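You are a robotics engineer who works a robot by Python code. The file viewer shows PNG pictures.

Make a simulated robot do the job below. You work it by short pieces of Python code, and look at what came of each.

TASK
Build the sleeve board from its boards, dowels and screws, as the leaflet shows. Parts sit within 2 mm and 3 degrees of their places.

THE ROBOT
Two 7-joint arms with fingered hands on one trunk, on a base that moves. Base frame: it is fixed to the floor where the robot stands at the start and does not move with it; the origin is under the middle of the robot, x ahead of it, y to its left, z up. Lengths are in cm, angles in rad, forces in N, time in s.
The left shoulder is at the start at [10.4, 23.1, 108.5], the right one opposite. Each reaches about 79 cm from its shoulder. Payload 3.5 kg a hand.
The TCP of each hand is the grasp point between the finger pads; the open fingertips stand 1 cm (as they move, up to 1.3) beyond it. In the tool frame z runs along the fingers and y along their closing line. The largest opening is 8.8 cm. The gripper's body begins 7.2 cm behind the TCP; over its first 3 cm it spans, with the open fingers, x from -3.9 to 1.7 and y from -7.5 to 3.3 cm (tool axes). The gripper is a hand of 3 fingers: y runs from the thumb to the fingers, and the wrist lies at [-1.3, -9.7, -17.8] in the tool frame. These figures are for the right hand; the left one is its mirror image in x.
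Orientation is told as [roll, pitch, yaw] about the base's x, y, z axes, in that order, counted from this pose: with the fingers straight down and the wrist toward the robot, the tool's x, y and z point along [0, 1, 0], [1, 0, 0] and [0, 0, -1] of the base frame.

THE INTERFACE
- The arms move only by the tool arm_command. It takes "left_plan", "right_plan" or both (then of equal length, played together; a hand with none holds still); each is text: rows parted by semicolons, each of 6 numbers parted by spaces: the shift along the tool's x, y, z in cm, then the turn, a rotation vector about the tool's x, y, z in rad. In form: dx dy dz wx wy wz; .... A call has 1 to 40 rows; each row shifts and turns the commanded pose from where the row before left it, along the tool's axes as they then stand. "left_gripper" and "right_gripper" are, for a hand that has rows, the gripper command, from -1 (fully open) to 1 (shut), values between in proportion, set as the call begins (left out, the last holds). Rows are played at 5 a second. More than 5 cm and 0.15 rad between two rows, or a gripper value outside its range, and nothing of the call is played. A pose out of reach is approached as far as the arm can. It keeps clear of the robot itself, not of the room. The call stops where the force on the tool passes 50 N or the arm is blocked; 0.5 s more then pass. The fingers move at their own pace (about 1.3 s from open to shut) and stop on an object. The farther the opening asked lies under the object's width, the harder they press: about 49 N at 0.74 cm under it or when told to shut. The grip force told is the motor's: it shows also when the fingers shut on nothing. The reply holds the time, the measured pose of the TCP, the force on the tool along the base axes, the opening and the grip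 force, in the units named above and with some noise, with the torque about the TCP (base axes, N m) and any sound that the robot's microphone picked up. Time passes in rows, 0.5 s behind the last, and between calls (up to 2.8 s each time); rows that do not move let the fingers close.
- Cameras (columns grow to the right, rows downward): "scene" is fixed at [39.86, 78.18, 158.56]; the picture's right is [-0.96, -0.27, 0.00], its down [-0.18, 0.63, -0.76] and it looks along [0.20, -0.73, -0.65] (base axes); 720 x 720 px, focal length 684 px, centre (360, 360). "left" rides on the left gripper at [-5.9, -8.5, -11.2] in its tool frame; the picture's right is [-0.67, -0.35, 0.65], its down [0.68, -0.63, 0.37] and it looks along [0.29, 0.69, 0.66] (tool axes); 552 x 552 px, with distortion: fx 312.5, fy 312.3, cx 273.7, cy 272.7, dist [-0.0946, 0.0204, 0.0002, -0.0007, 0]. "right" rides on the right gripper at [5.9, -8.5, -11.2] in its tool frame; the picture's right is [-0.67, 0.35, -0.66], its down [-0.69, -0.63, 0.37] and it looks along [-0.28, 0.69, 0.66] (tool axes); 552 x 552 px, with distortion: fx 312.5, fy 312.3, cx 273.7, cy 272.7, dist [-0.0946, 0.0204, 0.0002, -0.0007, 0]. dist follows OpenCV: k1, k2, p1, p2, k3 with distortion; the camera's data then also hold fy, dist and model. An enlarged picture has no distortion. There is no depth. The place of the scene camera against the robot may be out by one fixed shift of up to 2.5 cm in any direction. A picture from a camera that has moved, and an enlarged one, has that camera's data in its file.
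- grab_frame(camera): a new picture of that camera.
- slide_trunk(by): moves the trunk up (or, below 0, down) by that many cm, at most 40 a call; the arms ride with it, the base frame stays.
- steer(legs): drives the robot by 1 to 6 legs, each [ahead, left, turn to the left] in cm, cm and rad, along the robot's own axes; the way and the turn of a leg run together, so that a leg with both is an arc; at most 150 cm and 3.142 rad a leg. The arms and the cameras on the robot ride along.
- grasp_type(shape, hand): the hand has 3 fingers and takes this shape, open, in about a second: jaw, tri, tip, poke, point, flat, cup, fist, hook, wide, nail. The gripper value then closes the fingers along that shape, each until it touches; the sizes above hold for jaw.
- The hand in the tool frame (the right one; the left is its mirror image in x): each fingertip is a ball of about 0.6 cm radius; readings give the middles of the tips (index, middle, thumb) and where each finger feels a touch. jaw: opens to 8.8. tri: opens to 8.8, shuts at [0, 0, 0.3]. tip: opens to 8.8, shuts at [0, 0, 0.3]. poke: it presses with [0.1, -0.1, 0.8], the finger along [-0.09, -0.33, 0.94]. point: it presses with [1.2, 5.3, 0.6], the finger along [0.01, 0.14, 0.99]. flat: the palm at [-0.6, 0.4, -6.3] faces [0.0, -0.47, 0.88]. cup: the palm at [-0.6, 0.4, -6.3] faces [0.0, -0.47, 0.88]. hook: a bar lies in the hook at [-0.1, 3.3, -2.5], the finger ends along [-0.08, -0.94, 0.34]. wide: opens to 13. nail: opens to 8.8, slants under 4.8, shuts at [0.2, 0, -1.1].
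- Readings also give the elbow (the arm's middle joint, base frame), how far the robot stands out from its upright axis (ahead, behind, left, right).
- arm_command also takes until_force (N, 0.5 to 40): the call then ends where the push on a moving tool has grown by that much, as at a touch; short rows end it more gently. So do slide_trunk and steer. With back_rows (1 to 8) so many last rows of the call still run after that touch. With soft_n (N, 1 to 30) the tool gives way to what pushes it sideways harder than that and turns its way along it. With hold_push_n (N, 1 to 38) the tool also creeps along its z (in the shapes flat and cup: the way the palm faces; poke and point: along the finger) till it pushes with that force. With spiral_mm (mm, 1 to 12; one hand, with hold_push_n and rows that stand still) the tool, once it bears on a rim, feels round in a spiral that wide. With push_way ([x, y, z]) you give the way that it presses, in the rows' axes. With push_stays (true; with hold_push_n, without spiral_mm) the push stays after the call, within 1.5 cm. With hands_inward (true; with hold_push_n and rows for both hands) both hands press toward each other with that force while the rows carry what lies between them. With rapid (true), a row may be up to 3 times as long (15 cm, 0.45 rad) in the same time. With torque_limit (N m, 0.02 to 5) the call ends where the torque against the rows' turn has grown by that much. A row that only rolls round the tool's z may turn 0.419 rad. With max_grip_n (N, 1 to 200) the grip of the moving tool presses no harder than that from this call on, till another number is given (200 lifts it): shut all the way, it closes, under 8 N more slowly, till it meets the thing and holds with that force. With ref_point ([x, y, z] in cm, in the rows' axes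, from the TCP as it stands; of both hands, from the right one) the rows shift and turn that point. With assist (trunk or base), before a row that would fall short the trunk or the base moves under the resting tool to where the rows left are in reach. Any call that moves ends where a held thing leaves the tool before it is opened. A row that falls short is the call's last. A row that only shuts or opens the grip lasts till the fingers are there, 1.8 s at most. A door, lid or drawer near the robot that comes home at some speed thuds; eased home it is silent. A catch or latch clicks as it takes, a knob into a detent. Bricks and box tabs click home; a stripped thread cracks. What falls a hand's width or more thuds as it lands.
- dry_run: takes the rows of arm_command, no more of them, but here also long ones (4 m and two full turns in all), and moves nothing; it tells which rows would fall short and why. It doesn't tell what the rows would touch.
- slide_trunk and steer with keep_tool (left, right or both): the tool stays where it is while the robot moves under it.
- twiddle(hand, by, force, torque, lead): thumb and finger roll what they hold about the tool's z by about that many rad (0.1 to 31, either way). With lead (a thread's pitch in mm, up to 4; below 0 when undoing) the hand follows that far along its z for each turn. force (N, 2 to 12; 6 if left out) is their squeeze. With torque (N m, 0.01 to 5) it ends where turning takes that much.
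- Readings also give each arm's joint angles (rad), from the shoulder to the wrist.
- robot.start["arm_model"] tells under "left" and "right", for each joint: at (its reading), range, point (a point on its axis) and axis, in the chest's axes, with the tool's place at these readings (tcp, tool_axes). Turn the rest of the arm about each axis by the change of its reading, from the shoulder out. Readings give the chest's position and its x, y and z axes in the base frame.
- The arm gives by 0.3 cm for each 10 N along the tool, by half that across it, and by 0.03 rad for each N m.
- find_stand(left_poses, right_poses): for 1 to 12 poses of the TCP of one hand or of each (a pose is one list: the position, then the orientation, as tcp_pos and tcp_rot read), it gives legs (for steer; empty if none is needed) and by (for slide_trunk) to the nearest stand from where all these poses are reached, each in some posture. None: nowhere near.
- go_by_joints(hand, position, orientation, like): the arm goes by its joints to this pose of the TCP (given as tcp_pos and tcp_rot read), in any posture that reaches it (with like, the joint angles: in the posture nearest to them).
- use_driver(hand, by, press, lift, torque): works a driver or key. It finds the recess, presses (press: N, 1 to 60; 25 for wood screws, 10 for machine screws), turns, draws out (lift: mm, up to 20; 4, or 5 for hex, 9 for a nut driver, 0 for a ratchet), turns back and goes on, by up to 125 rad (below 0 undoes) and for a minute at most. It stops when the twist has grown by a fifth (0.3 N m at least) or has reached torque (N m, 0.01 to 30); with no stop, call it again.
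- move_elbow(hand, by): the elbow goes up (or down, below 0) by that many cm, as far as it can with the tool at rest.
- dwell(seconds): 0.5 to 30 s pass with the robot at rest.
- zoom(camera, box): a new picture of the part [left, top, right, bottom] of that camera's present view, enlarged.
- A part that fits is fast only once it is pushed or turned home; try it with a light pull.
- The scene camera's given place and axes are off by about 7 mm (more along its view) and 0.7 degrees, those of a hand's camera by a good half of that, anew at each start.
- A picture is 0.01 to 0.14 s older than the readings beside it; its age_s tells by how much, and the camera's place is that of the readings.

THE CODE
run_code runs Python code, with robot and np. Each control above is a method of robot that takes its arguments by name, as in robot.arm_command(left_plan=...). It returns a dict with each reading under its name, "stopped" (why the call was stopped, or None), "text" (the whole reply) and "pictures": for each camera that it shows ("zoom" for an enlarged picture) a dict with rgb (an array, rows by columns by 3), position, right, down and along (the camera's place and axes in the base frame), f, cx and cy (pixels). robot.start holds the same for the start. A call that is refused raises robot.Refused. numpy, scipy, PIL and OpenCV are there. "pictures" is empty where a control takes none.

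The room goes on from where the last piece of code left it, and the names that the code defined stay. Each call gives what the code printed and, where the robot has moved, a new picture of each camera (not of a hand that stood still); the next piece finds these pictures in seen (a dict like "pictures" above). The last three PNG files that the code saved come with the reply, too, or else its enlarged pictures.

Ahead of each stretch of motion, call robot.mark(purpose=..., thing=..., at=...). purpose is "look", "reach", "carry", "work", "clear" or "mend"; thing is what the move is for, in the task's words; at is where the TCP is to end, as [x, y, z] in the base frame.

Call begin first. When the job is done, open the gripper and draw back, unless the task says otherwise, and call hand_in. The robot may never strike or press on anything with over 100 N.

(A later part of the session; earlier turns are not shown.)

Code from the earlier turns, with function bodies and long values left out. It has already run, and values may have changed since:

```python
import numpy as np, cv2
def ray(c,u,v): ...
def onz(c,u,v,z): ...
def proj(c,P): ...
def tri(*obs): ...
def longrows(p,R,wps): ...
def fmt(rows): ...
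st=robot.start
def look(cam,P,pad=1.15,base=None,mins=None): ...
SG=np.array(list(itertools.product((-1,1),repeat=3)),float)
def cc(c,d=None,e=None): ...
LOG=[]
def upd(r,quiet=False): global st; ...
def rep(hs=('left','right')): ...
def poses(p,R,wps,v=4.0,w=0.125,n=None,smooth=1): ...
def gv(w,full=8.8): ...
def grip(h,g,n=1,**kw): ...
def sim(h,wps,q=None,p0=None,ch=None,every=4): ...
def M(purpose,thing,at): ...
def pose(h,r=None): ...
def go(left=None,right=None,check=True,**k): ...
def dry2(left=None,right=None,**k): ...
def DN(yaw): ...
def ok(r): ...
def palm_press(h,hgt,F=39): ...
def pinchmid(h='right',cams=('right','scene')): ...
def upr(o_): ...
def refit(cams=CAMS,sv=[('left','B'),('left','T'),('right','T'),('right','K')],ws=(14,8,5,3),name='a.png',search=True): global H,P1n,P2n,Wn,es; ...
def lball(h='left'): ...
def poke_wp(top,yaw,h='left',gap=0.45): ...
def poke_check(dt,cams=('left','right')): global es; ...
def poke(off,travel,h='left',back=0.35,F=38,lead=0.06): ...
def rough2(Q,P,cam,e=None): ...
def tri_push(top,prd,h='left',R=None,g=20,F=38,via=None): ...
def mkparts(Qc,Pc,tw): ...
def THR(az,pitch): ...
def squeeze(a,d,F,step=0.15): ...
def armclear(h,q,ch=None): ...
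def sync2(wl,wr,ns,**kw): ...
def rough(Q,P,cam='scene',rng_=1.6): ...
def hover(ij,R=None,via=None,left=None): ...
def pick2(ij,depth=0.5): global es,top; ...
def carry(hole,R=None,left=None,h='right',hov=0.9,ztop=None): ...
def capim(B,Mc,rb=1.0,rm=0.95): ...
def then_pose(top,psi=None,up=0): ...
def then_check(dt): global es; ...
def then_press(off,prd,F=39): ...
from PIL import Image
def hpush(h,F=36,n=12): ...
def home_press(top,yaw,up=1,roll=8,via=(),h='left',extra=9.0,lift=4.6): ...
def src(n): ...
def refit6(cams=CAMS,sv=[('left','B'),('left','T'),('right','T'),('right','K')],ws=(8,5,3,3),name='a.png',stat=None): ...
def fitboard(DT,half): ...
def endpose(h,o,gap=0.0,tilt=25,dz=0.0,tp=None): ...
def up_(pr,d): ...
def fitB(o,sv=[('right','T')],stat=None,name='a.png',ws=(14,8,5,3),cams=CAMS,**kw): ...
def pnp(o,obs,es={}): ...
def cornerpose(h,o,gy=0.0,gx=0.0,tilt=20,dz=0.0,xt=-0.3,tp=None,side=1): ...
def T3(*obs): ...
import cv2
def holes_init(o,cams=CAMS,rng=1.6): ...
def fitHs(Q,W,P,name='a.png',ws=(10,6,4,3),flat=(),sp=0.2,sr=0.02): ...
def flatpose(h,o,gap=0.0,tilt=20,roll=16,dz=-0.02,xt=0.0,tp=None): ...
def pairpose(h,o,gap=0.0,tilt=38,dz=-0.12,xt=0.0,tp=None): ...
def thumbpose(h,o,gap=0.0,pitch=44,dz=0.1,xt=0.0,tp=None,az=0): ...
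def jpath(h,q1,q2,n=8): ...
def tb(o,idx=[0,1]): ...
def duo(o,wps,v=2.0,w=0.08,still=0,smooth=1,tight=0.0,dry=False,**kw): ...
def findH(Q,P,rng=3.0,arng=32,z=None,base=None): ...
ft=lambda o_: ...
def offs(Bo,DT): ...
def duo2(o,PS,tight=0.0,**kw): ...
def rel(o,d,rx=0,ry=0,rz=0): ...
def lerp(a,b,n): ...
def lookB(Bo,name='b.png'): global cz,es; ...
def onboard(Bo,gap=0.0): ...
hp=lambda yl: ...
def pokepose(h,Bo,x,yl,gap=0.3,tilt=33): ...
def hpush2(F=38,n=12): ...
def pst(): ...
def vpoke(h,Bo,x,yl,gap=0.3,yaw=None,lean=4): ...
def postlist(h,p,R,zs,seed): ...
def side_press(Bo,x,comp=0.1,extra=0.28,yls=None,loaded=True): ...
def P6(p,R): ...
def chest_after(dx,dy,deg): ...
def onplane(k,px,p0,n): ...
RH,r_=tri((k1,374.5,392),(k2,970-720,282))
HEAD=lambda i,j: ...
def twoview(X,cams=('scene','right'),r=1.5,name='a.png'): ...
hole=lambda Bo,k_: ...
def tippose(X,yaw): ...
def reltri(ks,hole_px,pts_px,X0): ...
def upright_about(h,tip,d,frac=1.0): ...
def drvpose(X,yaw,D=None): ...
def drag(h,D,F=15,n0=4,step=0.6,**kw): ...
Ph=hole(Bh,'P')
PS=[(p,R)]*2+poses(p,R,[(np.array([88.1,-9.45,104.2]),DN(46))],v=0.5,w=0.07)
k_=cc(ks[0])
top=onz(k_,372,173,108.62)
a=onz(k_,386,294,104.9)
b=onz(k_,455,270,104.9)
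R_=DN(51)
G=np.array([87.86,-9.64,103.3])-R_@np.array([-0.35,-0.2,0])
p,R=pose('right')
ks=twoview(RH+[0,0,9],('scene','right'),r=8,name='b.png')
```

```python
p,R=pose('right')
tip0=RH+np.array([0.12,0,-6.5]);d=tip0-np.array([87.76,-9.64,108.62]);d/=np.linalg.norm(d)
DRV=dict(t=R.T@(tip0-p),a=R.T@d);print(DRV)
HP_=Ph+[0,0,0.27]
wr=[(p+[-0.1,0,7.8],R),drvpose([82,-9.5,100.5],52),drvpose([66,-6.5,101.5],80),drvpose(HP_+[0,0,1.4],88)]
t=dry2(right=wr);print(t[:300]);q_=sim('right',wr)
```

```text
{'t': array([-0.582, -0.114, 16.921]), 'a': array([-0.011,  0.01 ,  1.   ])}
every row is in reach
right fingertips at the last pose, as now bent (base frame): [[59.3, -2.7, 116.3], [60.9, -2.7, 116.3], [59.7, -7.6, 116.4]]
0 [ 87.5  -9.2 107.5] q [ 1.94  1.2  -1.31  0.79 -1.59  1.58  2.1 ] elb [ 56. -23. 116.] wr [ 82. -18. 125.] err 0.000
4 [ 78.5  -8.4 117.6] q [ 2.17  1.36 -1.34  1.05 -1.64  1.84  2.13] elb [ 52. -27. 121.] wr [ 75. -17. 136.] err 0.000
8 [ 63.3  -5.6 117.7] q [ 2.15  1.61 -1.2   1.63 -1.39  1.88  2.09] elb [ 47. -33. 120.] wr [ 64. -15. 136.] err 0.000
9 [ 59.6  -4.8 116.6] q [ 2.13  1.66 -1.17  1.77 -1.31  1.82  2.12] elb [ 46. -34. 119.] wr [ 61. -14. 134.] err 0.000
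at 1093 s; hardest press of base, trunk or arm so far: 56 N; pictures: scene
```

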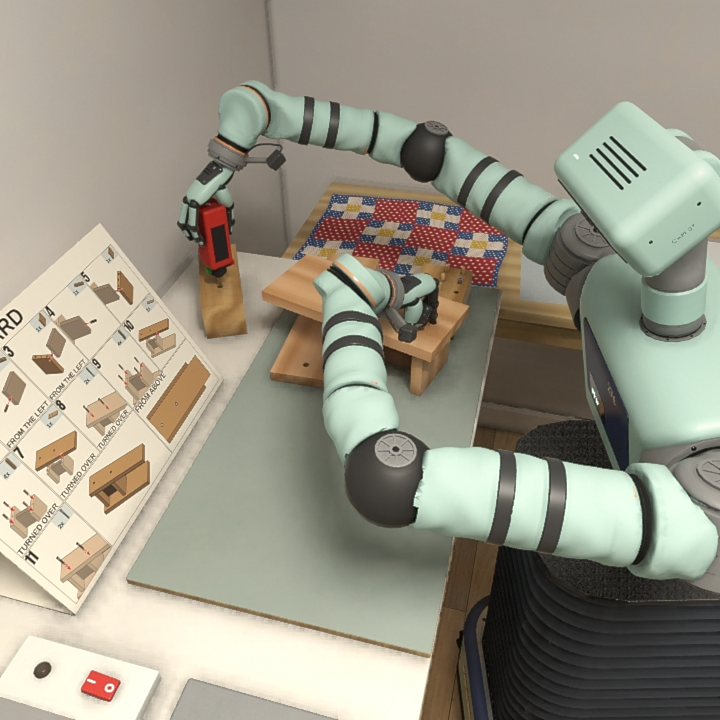

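```python
M('carry','electric driver',wr[-1][0])
p,R=pose('right')
PS=poses(p,R,wr[:1],v=1.3,smooth=0)+poses(*wr[0],wr[1:],v=3.2,w=0.11)
ok(upd(robot.arm_command(right_plan=fmt(longrows(p,R,PS)))));print(st['right_fingertips'])
def two(X,cams,r=1.5,name='a.png'):
    cs_=[look(c_,np.array(X)+SG*r,1.0) for c_ in cams]
    Image.fromarray(np.hstack([np.pad(c_['rgb'],((0,720-c_['rgb'].shape[0]),(0,0),(0,0))) for c_ in cs_])).save(name);return [cc(c_) for c_ in cs_]
kk=two(HP_+[0,0,1],('left','right','scene'),r=1.6)
```

```text
t 1097.1 stopped: None
  left [49.97, -1.85, 98.31] [  -5.2  -21.1 -112.9] F [-0.6, 1.3, 18.1] M [-0.15, 0.05, -0.01] w 0.0 gf 0.1 elb [46.79, 37.14, 109.27] q [ 1.88  0.35 -1.21  1.48 -1.01  1.16  1.89]
  right [59.65, -4.77, 116.57] [ 0.8  0.8 87.9] F [0.8, 0.1, -2.5] M [0.03, 0.02, -0.01] w 3.31 gf 17.1 elb [45.91, -33.77, 119.09] q [ 2.11  1.66 -1.13  1.78 -1.32  1.84  2.13]
  | left_touch: [[0.04, 0.63, 0.7], -, -]
  | right_touch: [[0.37, 1.59, 0.27], [-0.87, 1.69, 0.23], [0.04, -2.57, 0.15]]
  | right joints allow a turn about the tool's z of: [0.698, -1.222]
  | hardest press of base, trunk or arm so far: 56 N
  | stops so far: 5, the hardest at 51 N
[[0.34, 1.87, 0.23], [-0.92, 1.99, 0.22], [-0.1, -2.91, 0.19]]
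at 1097 s; hardest press of base, trunk or arm so far: 56 N; pictures: scene, right, a.png
```

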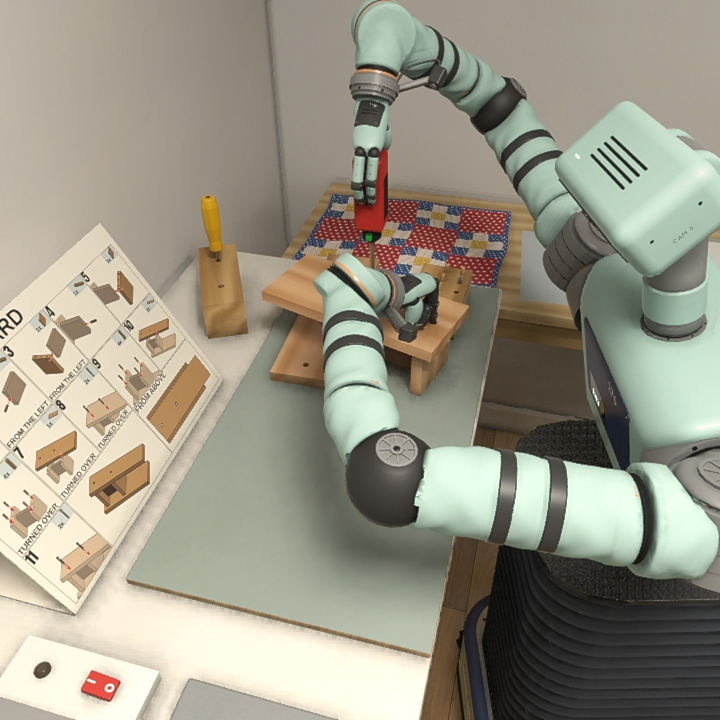

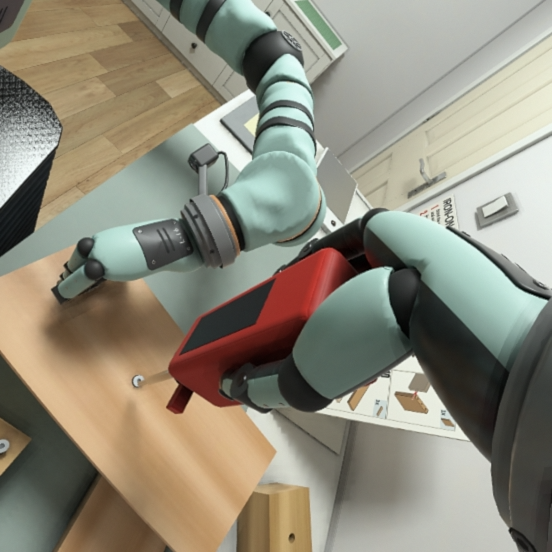

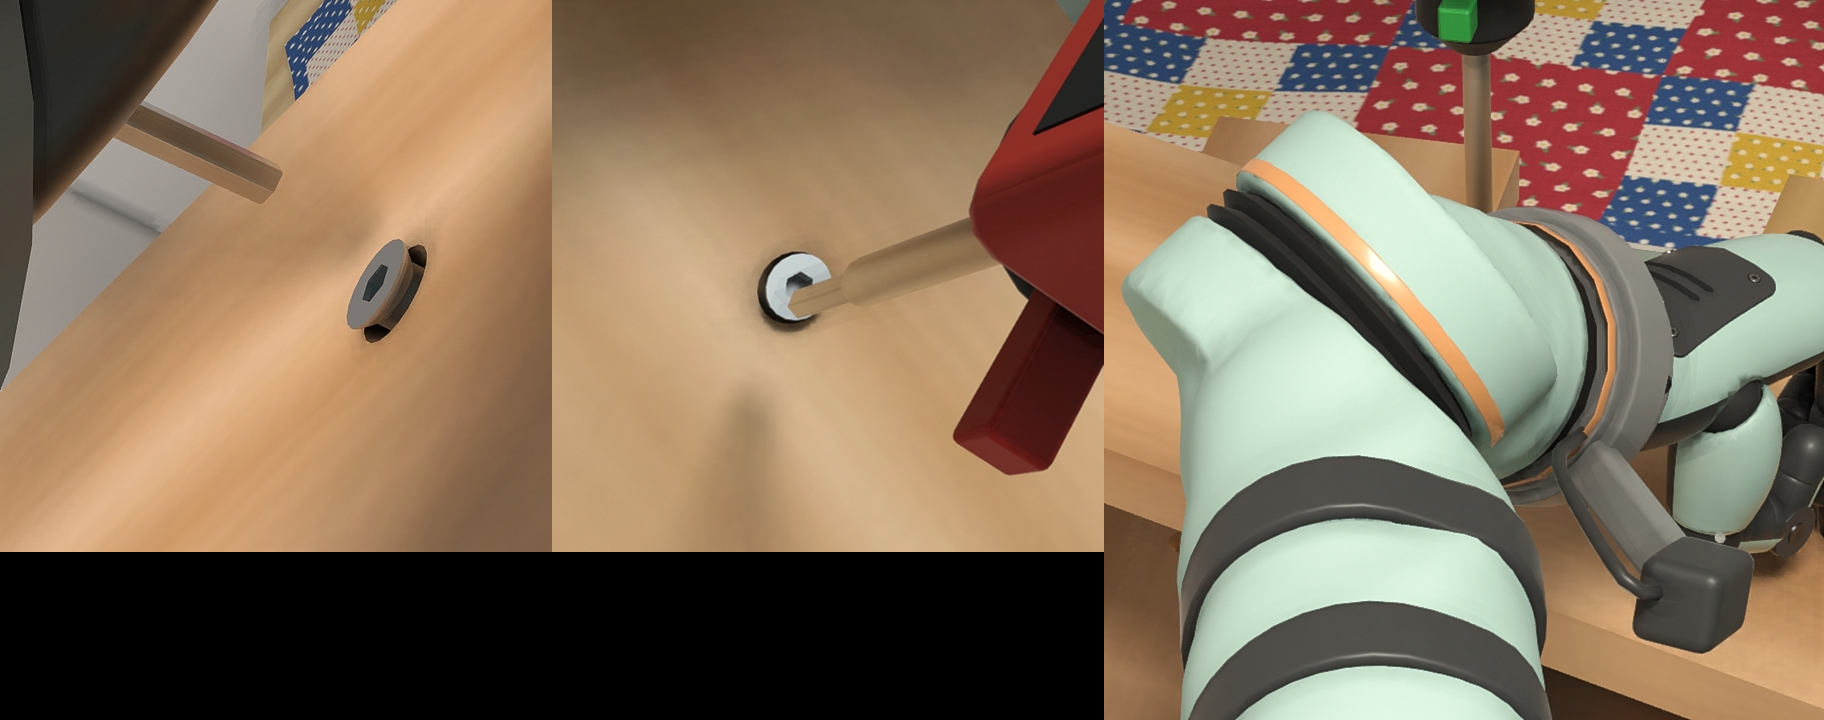

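```python
o=reltri(kk[:2],[(375,284),(246,286)],[[(271,187),(246,303)]],HP_)
print(tri((kk[0],375,284),(kk[1],246,286)),HP_)
def axis_from(planes):
    N=[]
    for k_,a_,b_ in planes:
        n_=np.cross(ray(k_,*a_)[1],ray(k_,*b_)[1]);N.append(n_/np.linalg.norm(n_))
    d=np.linalg.svd(np.array(N))[2][-1];d=d*-np.sign(d[2]);print('axis',d.round(3),'lean',np.degrees(d[:2]).round(1),'cond',np.linalg.svd(np.array(N))[1].round(2));return d
d=axis_from([(kk[0],(271,187),(135,119)),(kk[1],(246,303),(425,241)),(kk[2],(372,57),(376,205))])
p,R=pose('right');print(R.T@(HP_+o[0]-p),R.T@d)
```

```text
[-0.162 -0.598  1.545] [0.026, 0.026]
(array([59.949, -5.234, 98.175]), [0.071, 0.071]) [60.041 -5.099 98.263]
axis [-0.011 -0.014 -1.   ] lean [-0.6 -0.8] cond [1.53 0.82 0.02]
[-0.496 -0.683 16.768] [-0.004  0.     1.   ]
at 1097 s; hardest press of base, trunk or arm so far: 56 N; pictures: none, as the robot has not moved
```

```python
DRV=dict(t=R.T@(HP_+o[0]-p),a=R.T@d)
W=drvpose(HP_+[0,0,0.3],88)
M('work','screw',W[0]-[0,0,0.9])
ok(go(right=[W],v=0.6,quiet=True,still=1));p,R=pose('right');print(p+R@DRV['t']-HP_)
kk=two(HP_+[0,0,0.3],('left','right'),r=0.8)
```

```text
[0.037 0.001 0.487]
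at 1099 s; hardest press of base, trunk or arm so far: 56 N; pictures: scene, right, a.png
```

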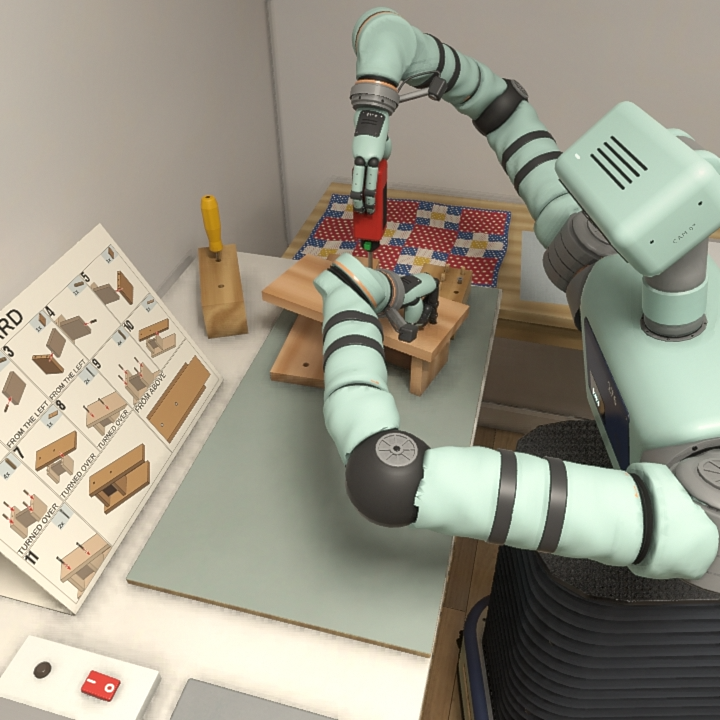

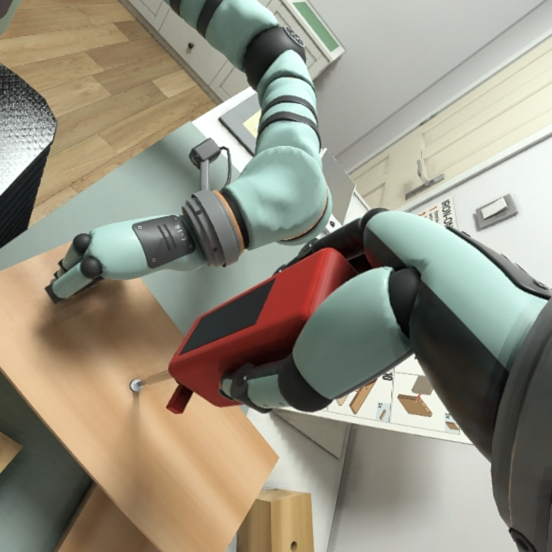

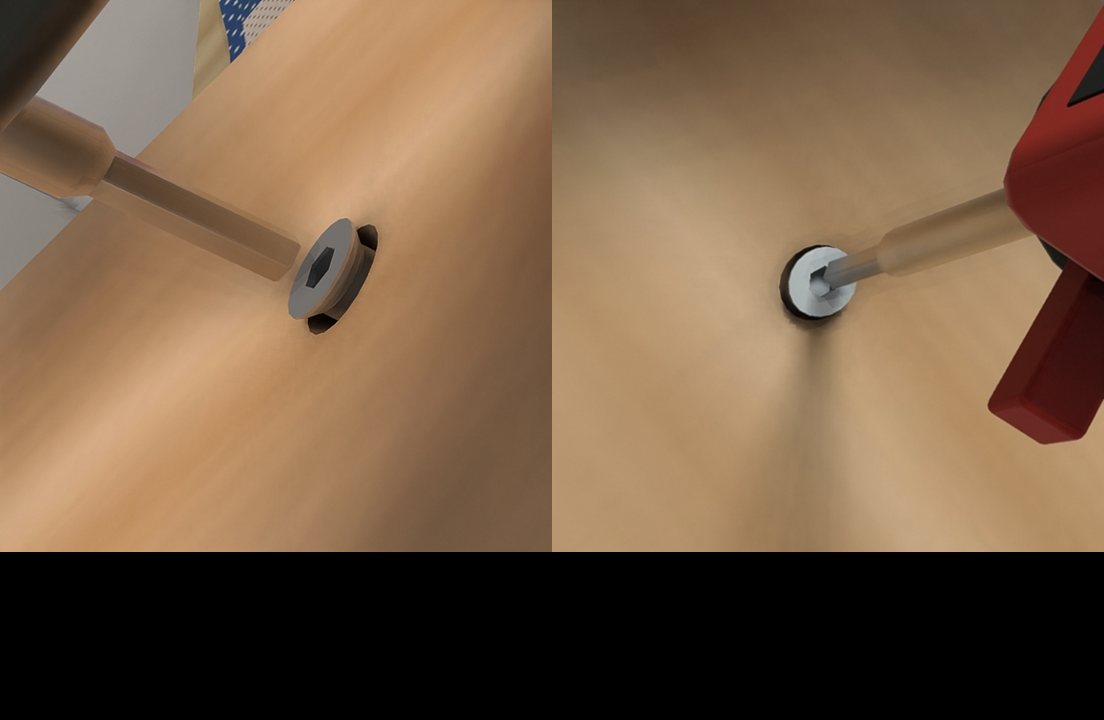

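```python
o=reltri(kk[:2],[(321,268),(269,281)],[[(288,262),(284,274)]],HP_)
def hold(h,F,n=5,stay=True,shift=None):
    R_=pose(h)[1];rows=([np.r_[R_.T@np.array(shift),0,0,0]] if shift is not None else [])+[np.zeros(6)]*n
    r=ok(upd(robot.arm_command(**{h+'_plan':fmt(rows)},hold_push_n=F,push_way=list(R_.T@np.array([0,0,-1.])),push_stays=stay),True));rep((h,));return r
hold('left',30,4)
kk=two(HP_+[0,0,0.3],('left','right'),r=0.8)
```

```text
[0.04  0.092 0.378] [0.002, 0.002]
t 1100.0 stopped: None
  left [50.1, -1.8, 98.1] [  -5.2  -21.6 -112.9] F [-0.1, 1.5, 28.8] M [-0.19, 0.14, 0.0] w 0.0 gf 0.0 elb [46.85, 37.28, 109.32] q [ 1.87  0.35 -1.21  1.47 -1.01  1.16  1.88]
  | left_touch: [[-0.05, 0.75, 0.78], -, -]
  | right_touch: [[0.67, 1.5, 0.42], [-0.93, 1.64, 0.33], [-0.12, -2.58, 0.19]]
  | left joints allow a turn about the tool's z of: [0.873, -0.698]
  | hardest press of base, trunk or arm so far: 56 N
  | stops so far: 5, the hardest at 51 N
at 1100 s; hardest press of base, trunk or arm so far: 56 N; pictures: scene, a.png
```

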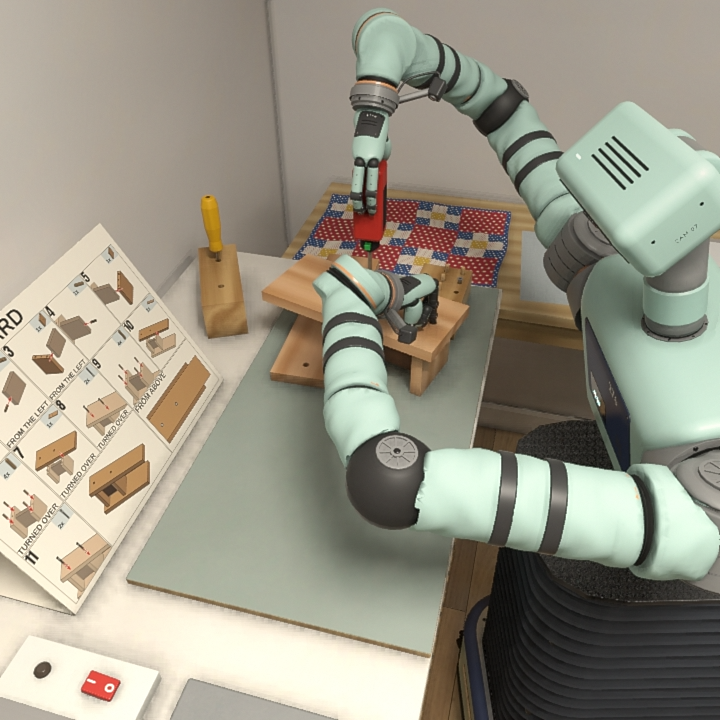

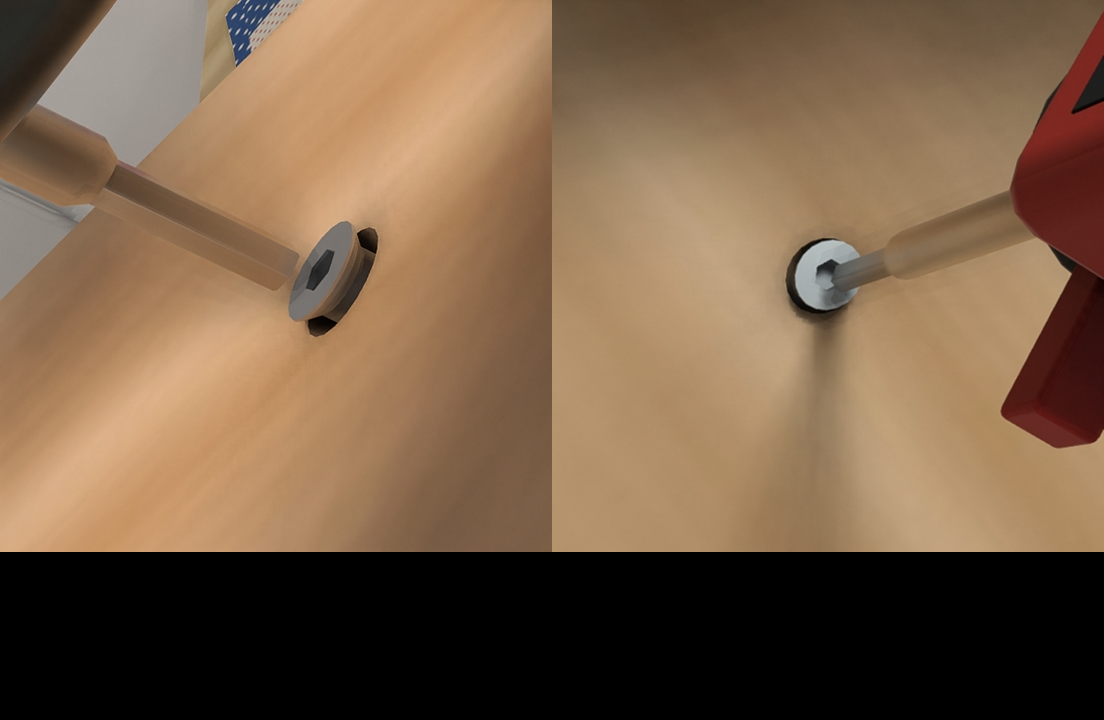

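```python
o=reltri(kk[:2],[(321,270),(275,275)],[[(287,271),(290,276)]],HP_)
p,R=pose('right')
r=go(right=[(p-np.r_[o[0][:2],0.1],R),(p-np.r_[o[0][:2],0.85],R)],v=0.12,smooth=0,until_force=4)
print(pose('right')[0]-p)
kk=two(HP_+[0,0,0.3],('left','right'),r=0.8)
```

```text
[0.135 0.025 0.306] [0.008, 0.008]
rows 8
t 1101.8 stopped: stopped in row 6 (right hand): the force on the tool changed by as much as was asked; the commanded pose now lies on the row's line, as far along as the tool got
  right [59.49, -4.4, 114.98] [ 0.2  0.  87.9] F [-0.5, 0.0, -2.1] M [0.0, 0.05, 0.01] w 3.28 gf 18.1 elb [45.25, -34.18, 118.86] q [ 2.07  1.69 -1.12  1.84 -1.28  1.76  2.15]
  | left_touch: [[-0.09, 0.61, 0.7], -, -]
  | right_touch: [[0.65, 1.61, 0.33], [-0.94, 1.62, 0.32], [0.06, -2.58, 0.21]]
  | right joints allow a turn about the tool's z of: [0.698, -1.396]
  | hardest press of base, trunk or arm so far: 56 N
  | stops so far: 5, the hardest at 51 N
  | stopped in row 6 (right hand): the force on the tool changed by as much as was asked; the commanded pose now lies on the row's line, as far along as the tool got
[-0.26 -0.08 -0.33]
at 1102 s; hardest press of base, trunk or arm so far: 56 N; pictures: scene, right, a.png
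```

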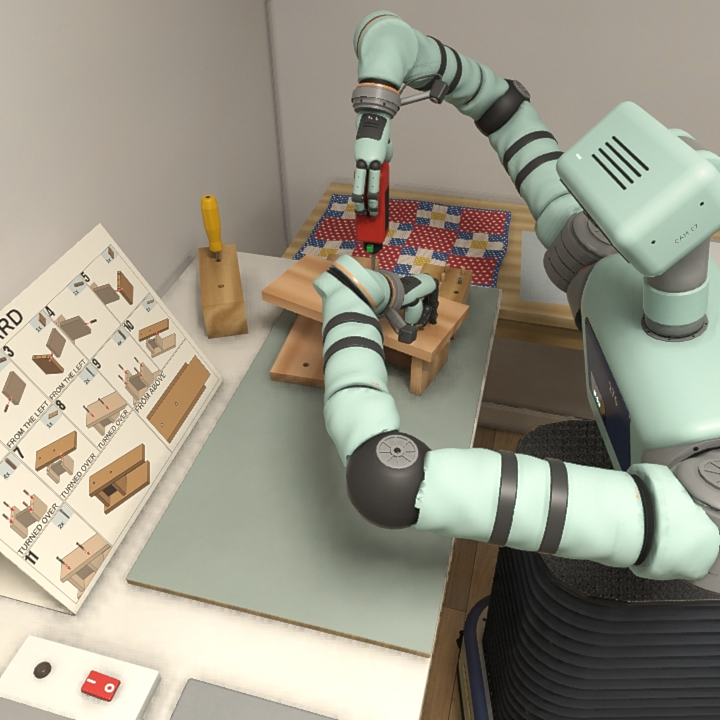

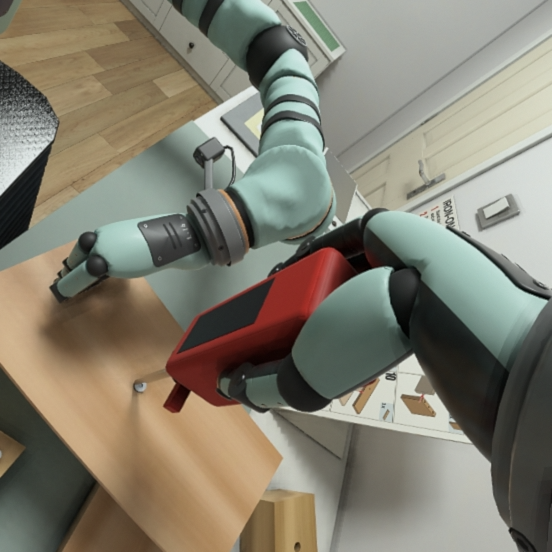

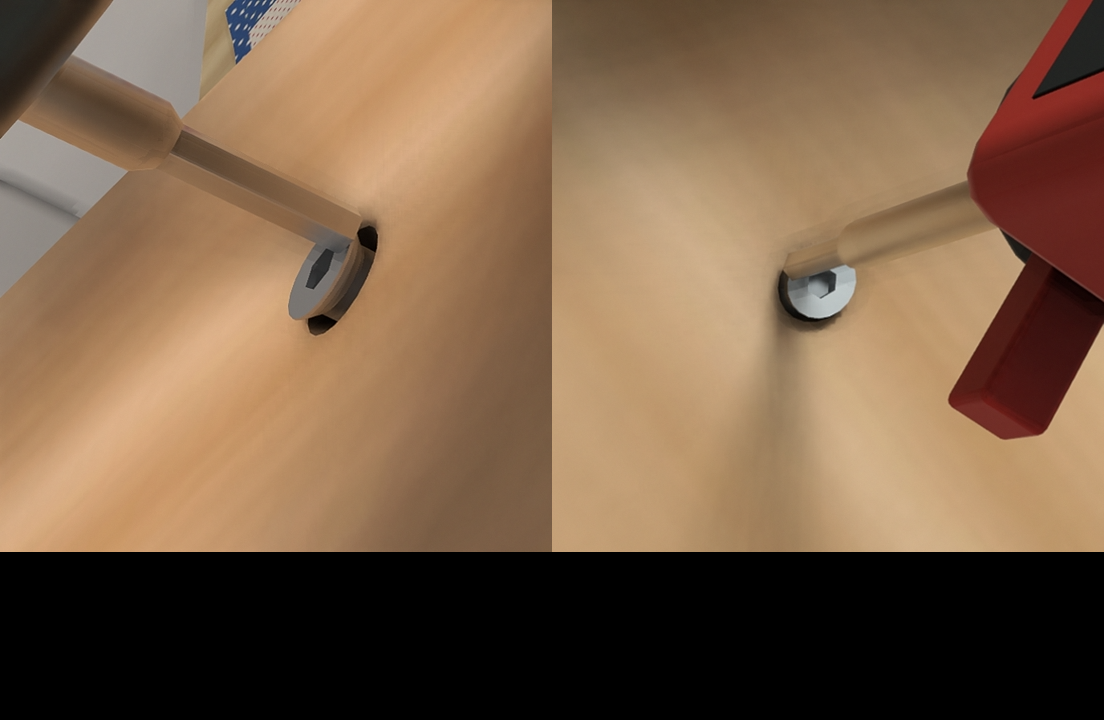

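```python
o=reltri(kk[:2],[(321,270),(269,285)],[[(353,229),(238,264)]],HP_)
p,R=pose('right')
ok(go(right=[(p+[0,0,0.4],R),(p+np.r_[-o[0][:2],0.55],R)],v=0.25,smooth=0,still=1,quiet=True))
print(pose('right')[0]-p)
kk=two(HP_+[0,0,0.3],('left','right'),r=0.8)
```

```text
[-0.544  0.011  0.011] [0.029, 0.029]
[0.78 0.   0.52]
at 1103 s; hardest press of base, trunk or arm so far: 56 N; pictures: scene, right, a.png
```

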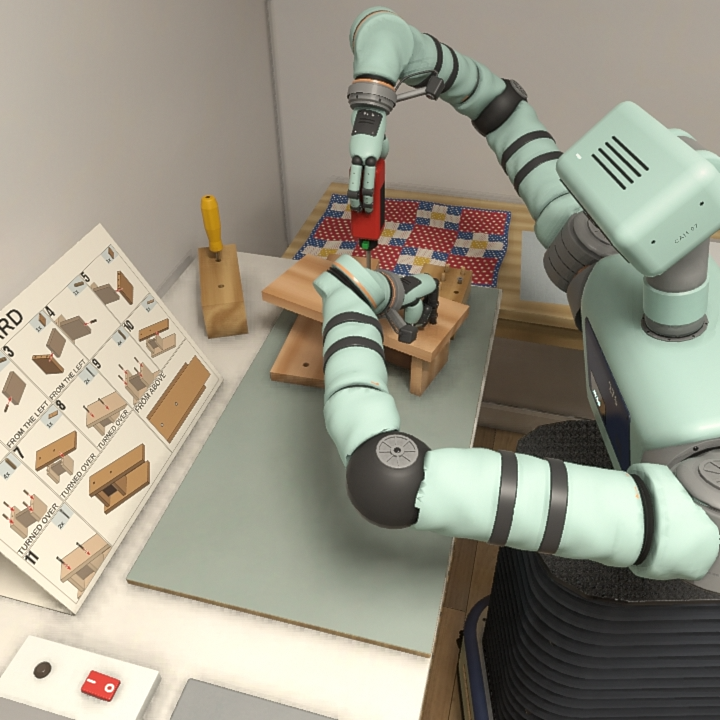

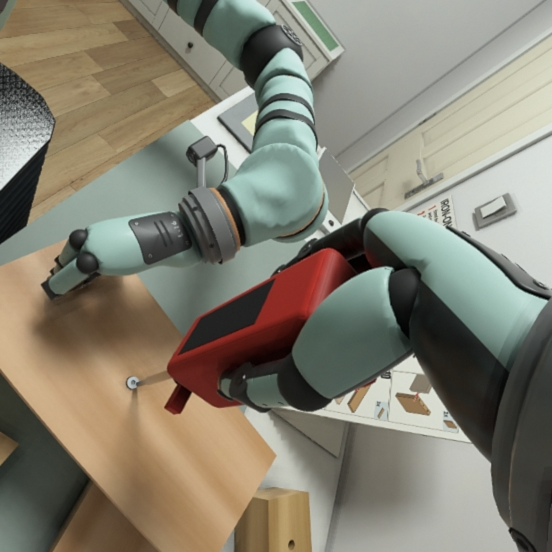

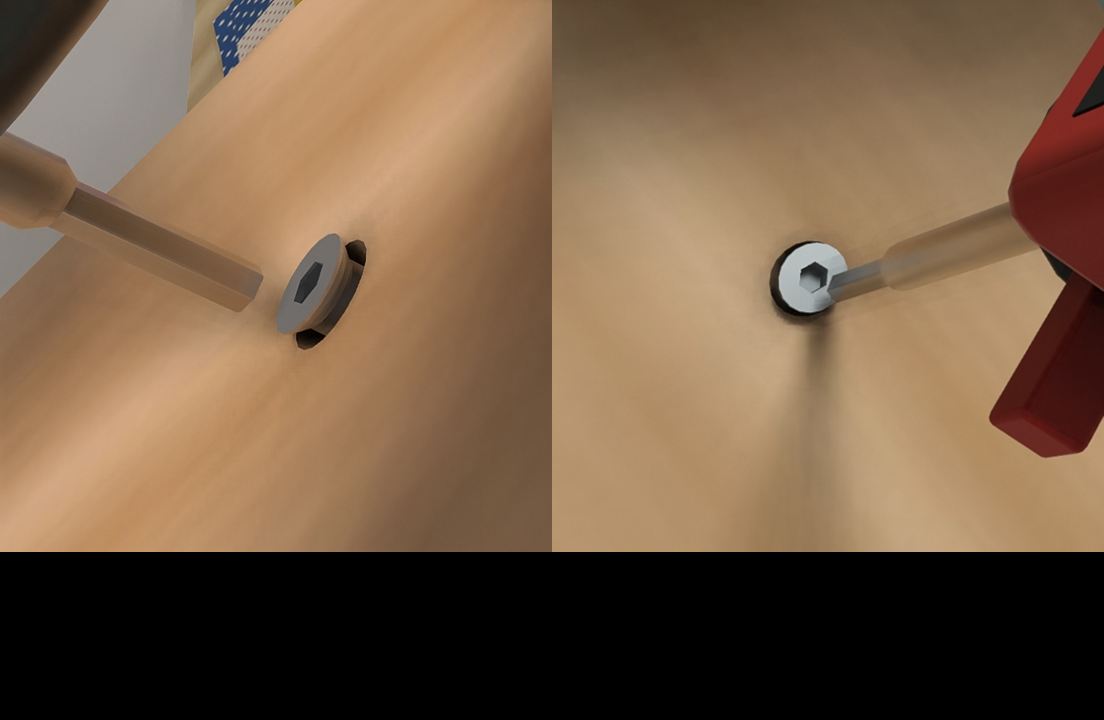

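```python
o=reltri(kk[:2],[(308,283),(261,277)],[[(251,292),(286,287)]],HP_)
for L in LOG[-6:]: print(L['clock'],L['right_tcp_pos'],np.degrees(L['right_tcp_rot']).round(1),L['chest position'] if 'chest position' in L else '')
```

```text
[ 0.325 -0.031  0.423] [0.018, 0.018]
1092.7 [87.73, -9.16, 103.36] [-0.2 -0.1 51.2] [17.24, 9.25, 106.15]
1097.1 [59.65, -4.77, 116.57] [ 0.8  0.8 87.9] [17.28, 9.16, 106.13]
1098.9 [59.69, -4.4, 115.52] [ 0.3  0.  87.9] [17.29, 9.16, 106.13]
1100.0 [59.75, -4.32, 115.31] [ 0.3  0.  87.9] [17.25, 9.4, 106.14]
1101.8 [59.49, -4.4, 114.98] [ 0.2  0.  87.9] [17.23, 9.38, 106.14]
1103.3 [60.27, -4.4, 115.5] [ 0.2  0.  87.9] [17.25, 9.36, 106.14]
at 1103 s; hardest press of base, trunk or arm so far: 56 N; pictures: none, as the robot has not moved
```

```python
p,R=pose('right')
ok(go(right=[(p+np.r_[-o[0][:2]*0.85,0.05],R)],v=0.15,smooth=0,still=1,quiet=True))
print(pose('right')[0]-p)
kk=two(HP_+[0,0,0.3],('left','right'),r=0.8)
```

```text
[-0.51 -0.07  0.06]
at 1104 s; hardest press of base, trunk or arm so far: 56 N; pictures: scene, a.png
```

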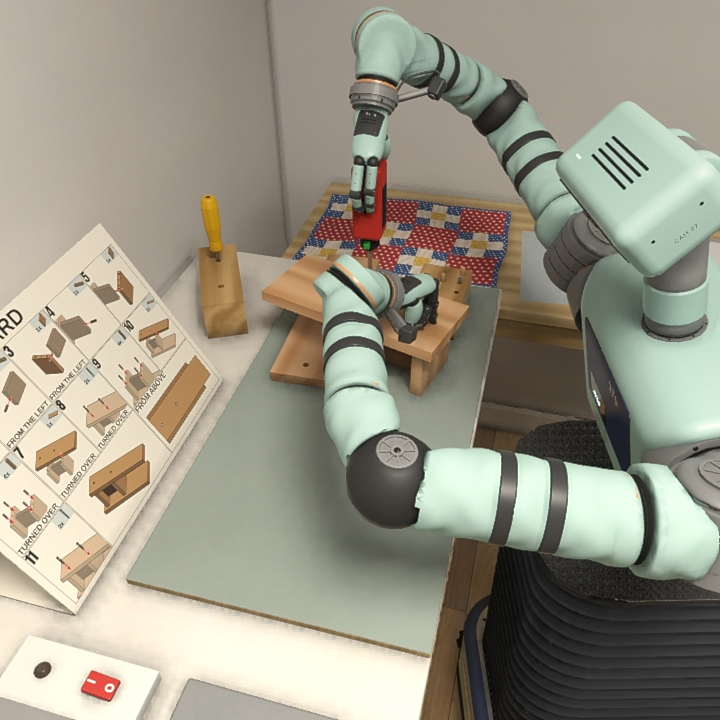

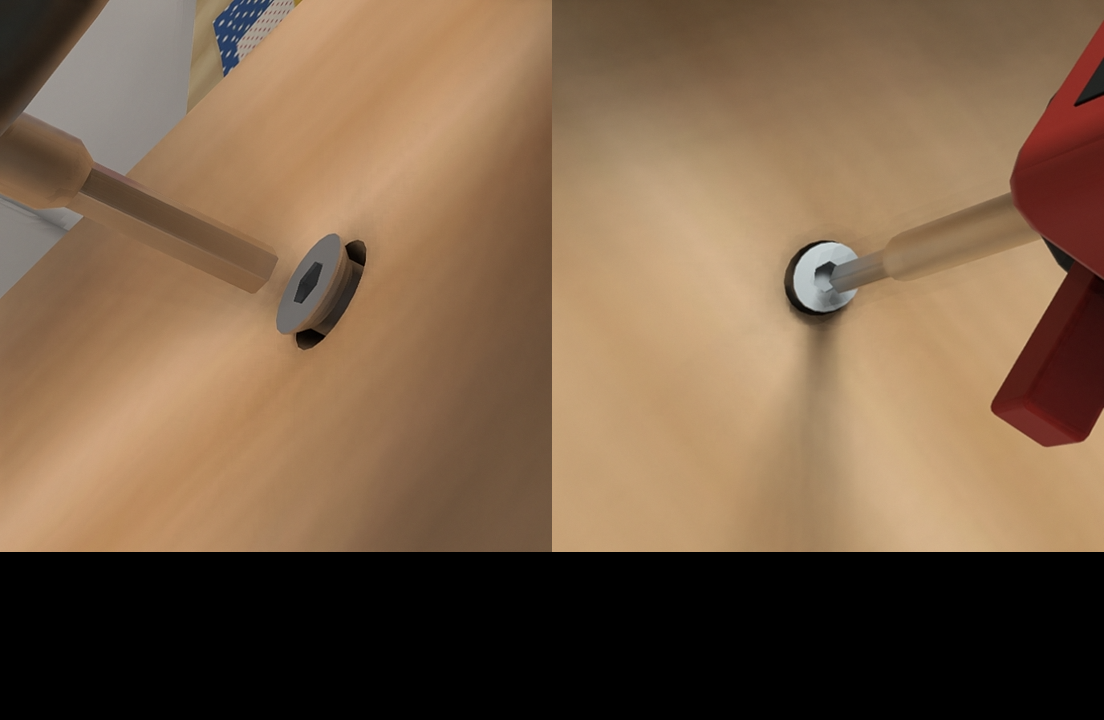

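```python
o=reltri(kk[:2],[(308,283),(274,276)],[[(266,274),(288,277)]],HP_)
M('work','screw',pose('right')[0]-[0,0,0.7])
r=upd(robot.use_driver(hand='right',by=1,press=6,lift=1));print(st['right_fingertips'])
kk=two(HP_+[0,0,0.3],('left','right'),r=0.8)
```

```text
[ 0.1   -0.015  0.428] [0.012, 0.012]
t 1197.3 stopped: the bit has found no recess
  left [50.0, -1.85, 98.37] [  -5.2  -21.6 -112.9] F [-0.8, 0.6, 31.2] M [-0.26, 0.17, -0.03] w 0.0 gf 0.0 elb [46.85, 37.28, 109.32] q [ 1.87  0.35 -1.21  1.47 -1.01  1.16  1.88]
  right [60.15, -5.16, 115.24] [  2.  -2. 130.] F [0.5, -0.6, -3.6] M [0.0, 0.01, 0.0] w 3.13 gf 18.2 elb [50.19, -29.7, 118.66] q [ 2.02  1.47 -1.13  1.53 -1.37  2.33  1.19]
  | left_touch: [[-0.1, 0.62, 0.79], -, -]
  | right_touch: [[0.45, 1.68, 0.44], [-1.06, 1.6, 0.24], [-0.03, -2.6, 0.34]]
  | hardest press of base, trunk or arm so far: 56 N
  | stops so far: 5, the hardest at 51 N
  | turned: 0.0
  | stopped: the bit has found no recess
[[0.5, 1.85, 0.43], [-0.95, 1.98, 0.27], [0.04, -2.97, 0.24]]
at 1197 s; hardest press of base, trunk or arm so far: 56 N; pictures: scene, right, a.png
```

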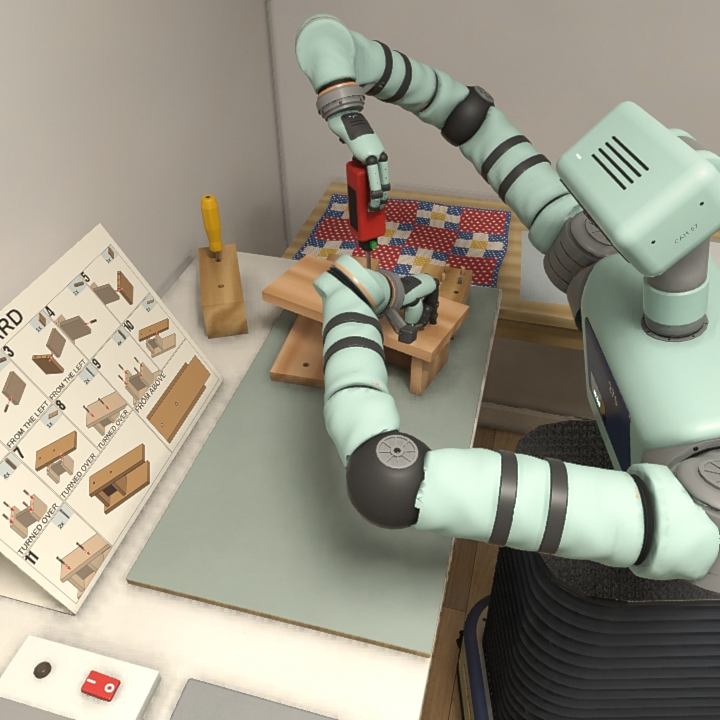

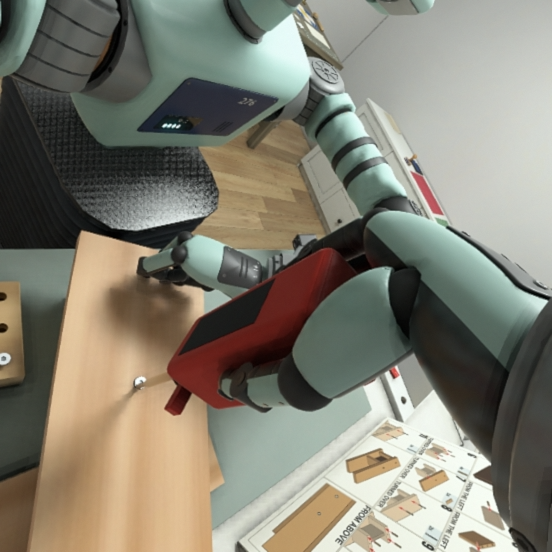

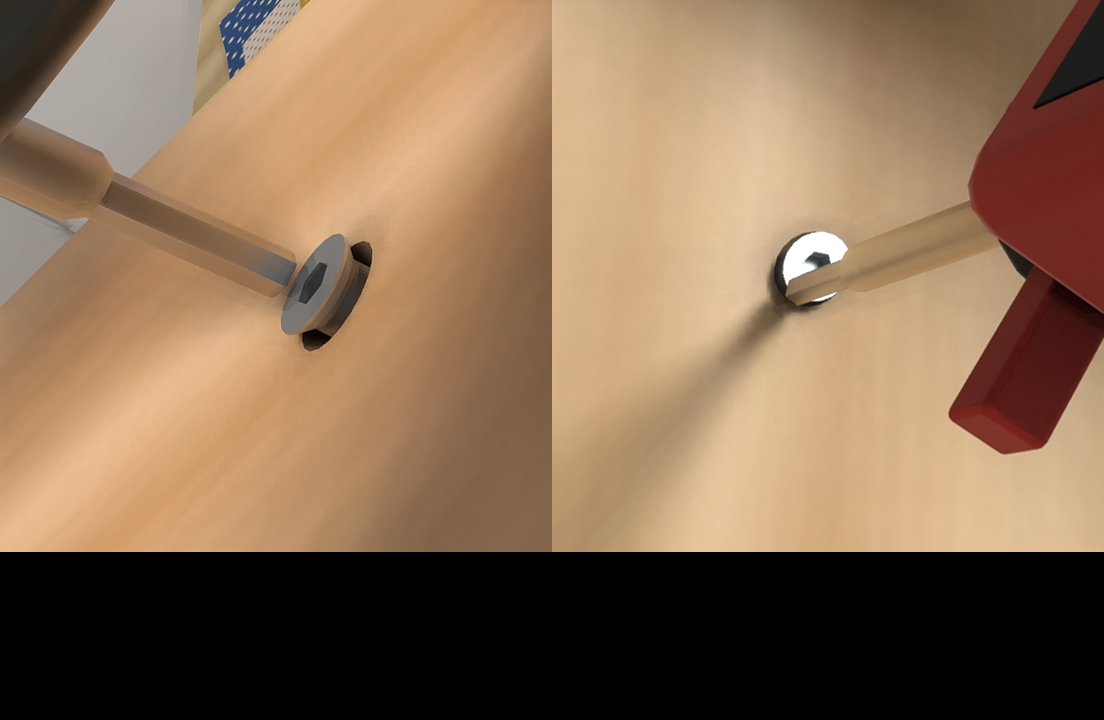

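```python
def topview(k_,C,half=0.7,n=400):
    g=np.linspace(-half,half,n);X=np.stack(np.meshgrid(g,g,indexing='ij'),-1)   # rows: -x down? we use rows=-y, cols=+x
    Xs=np.zeros((n,n,3));Xs[...,0]=C[0]+g[None,:];Xs[...,1]=C[1]-g[:,None];Xs[...,2]=C[2]
    u=proj(k_,Xs.reshape(-1,3)).reshape(n,n,2).astype(np.float32)
    return cv2.remap(k_['rgb'],u[...,0],u[...,1],cv2.INTER_CUBIC)
cl=onz(kk[0],313,284,HP_[2]);cr=onz(kk[1],264,266,HP_[2])
im=kk[0]['rgb'][150:350,100:400]
Image.fromarray(np.vstack([np.hstack([topview(kk[0],cl,n=600),topview(kk[1],cr,n=600)]),cv2.resize(im,(1200,800),interpolation=cv2.INTER_CUBIC)])).save('a.png')
o=reltri(kk[:2],[(313,284),(264,266)],[[(286,276),(243,292)]],HP_)
```

```text
[ 0.277 -0.414  0.114] [0.004, 0.004]
at 1197 s; hardest press of base, trunk or arm so far: 56 N; pictures: a.png
```

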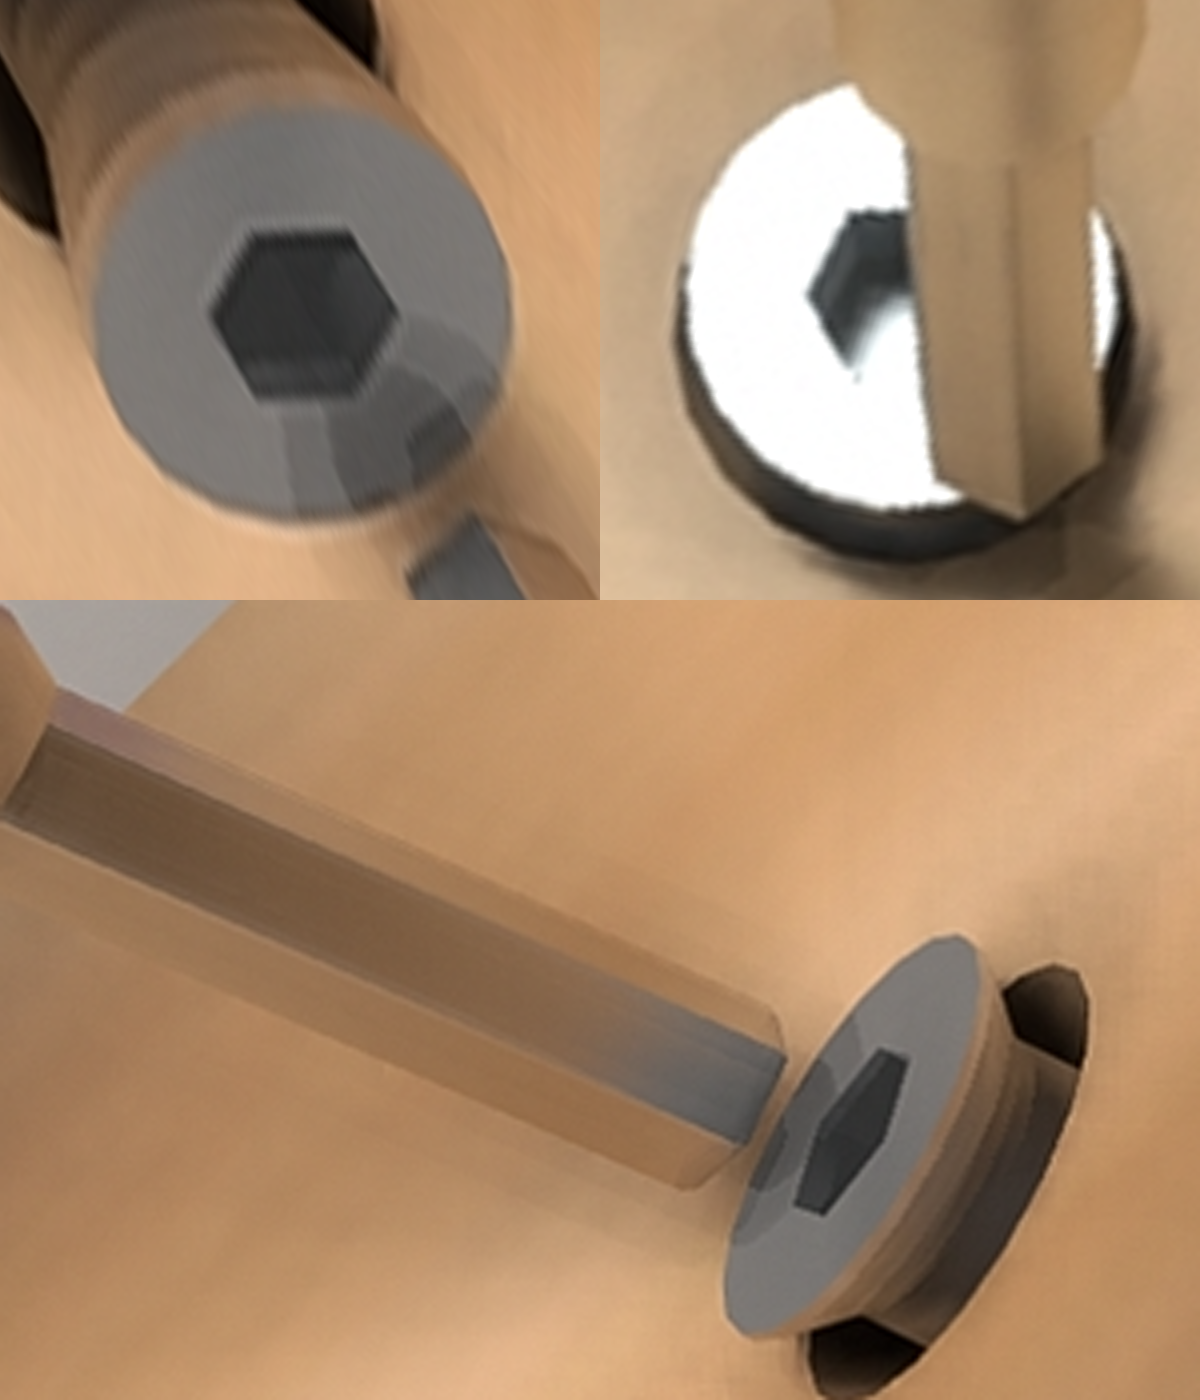

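```python
d=axis_from([(kk[0],(286,276),(106,194)),(kk[1],(243,292),(422,231))])
p,R=pose('right');print(R.T@(HP_+o[0]-p),R.T@d,DRV)
DRV=dict(t=R.T@(HP_+o[0]-p),a=R.T@(HP_+o[0]-(p+R@np.array([-0.4,-0.55,0]))));DRV['a']/=np.linalg.norm(DRV['a']);print(DRV)
W=drvpose(HP_+[0,0,0.35],97.5)
ok(go(right=[(p+[0,0,0.4],R),W],v=0.4,w=0.1,quiet=True,still=2));p,R=pose('right');print(p+R@DRV['t']-HP_)
def hexview(C=None,name='a.png',cams=('left','right')):
    global kk
    C=HP_ if C is None else C
    kk=[cc(look(c_,C+[0,0,0.2]+SG*0.5,1.0)) for c_ in cams]
    ims=[cv2.resize(k_['rgb'][138:414,138:414] if k_['rgb'].shape[0]==552 else k_['rgb'][222:498,222:498],(828,828),interpolation=cv2.INTER_CUBIC) for k_ in kk]
    Image.fromarray(np.hstack(ims)).save(name)
def hx(i,u,v):
    o_=138 if kk[i]['rgb'].shape[0]==552 else 222
    return ((u-828*i+0.5)/3-0.5+o_,(v+0.5)/3-0.5+o_)
hexview()
```

```text
axis [-0.038  0.018 -0.999] lean [-2.2  1. ] cond [1.37 0.33]
[-0.492 -0.968 16.833] [-0.017  0.003  1.   ] {'t': array([-0.496, -0.683, 16.768]), 'a': array([-0.004,  0.   ,  1.   ])}
{'t': array([-0.492, -0.968, 16.833]), 'a': array([-0.005, -0.025,  1.   ])}
[-0.02   0.129  0.473]
at 1200 s; hardest press of base, trunk or arm so far: 56 N; pictures: scene, right, a.png
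```

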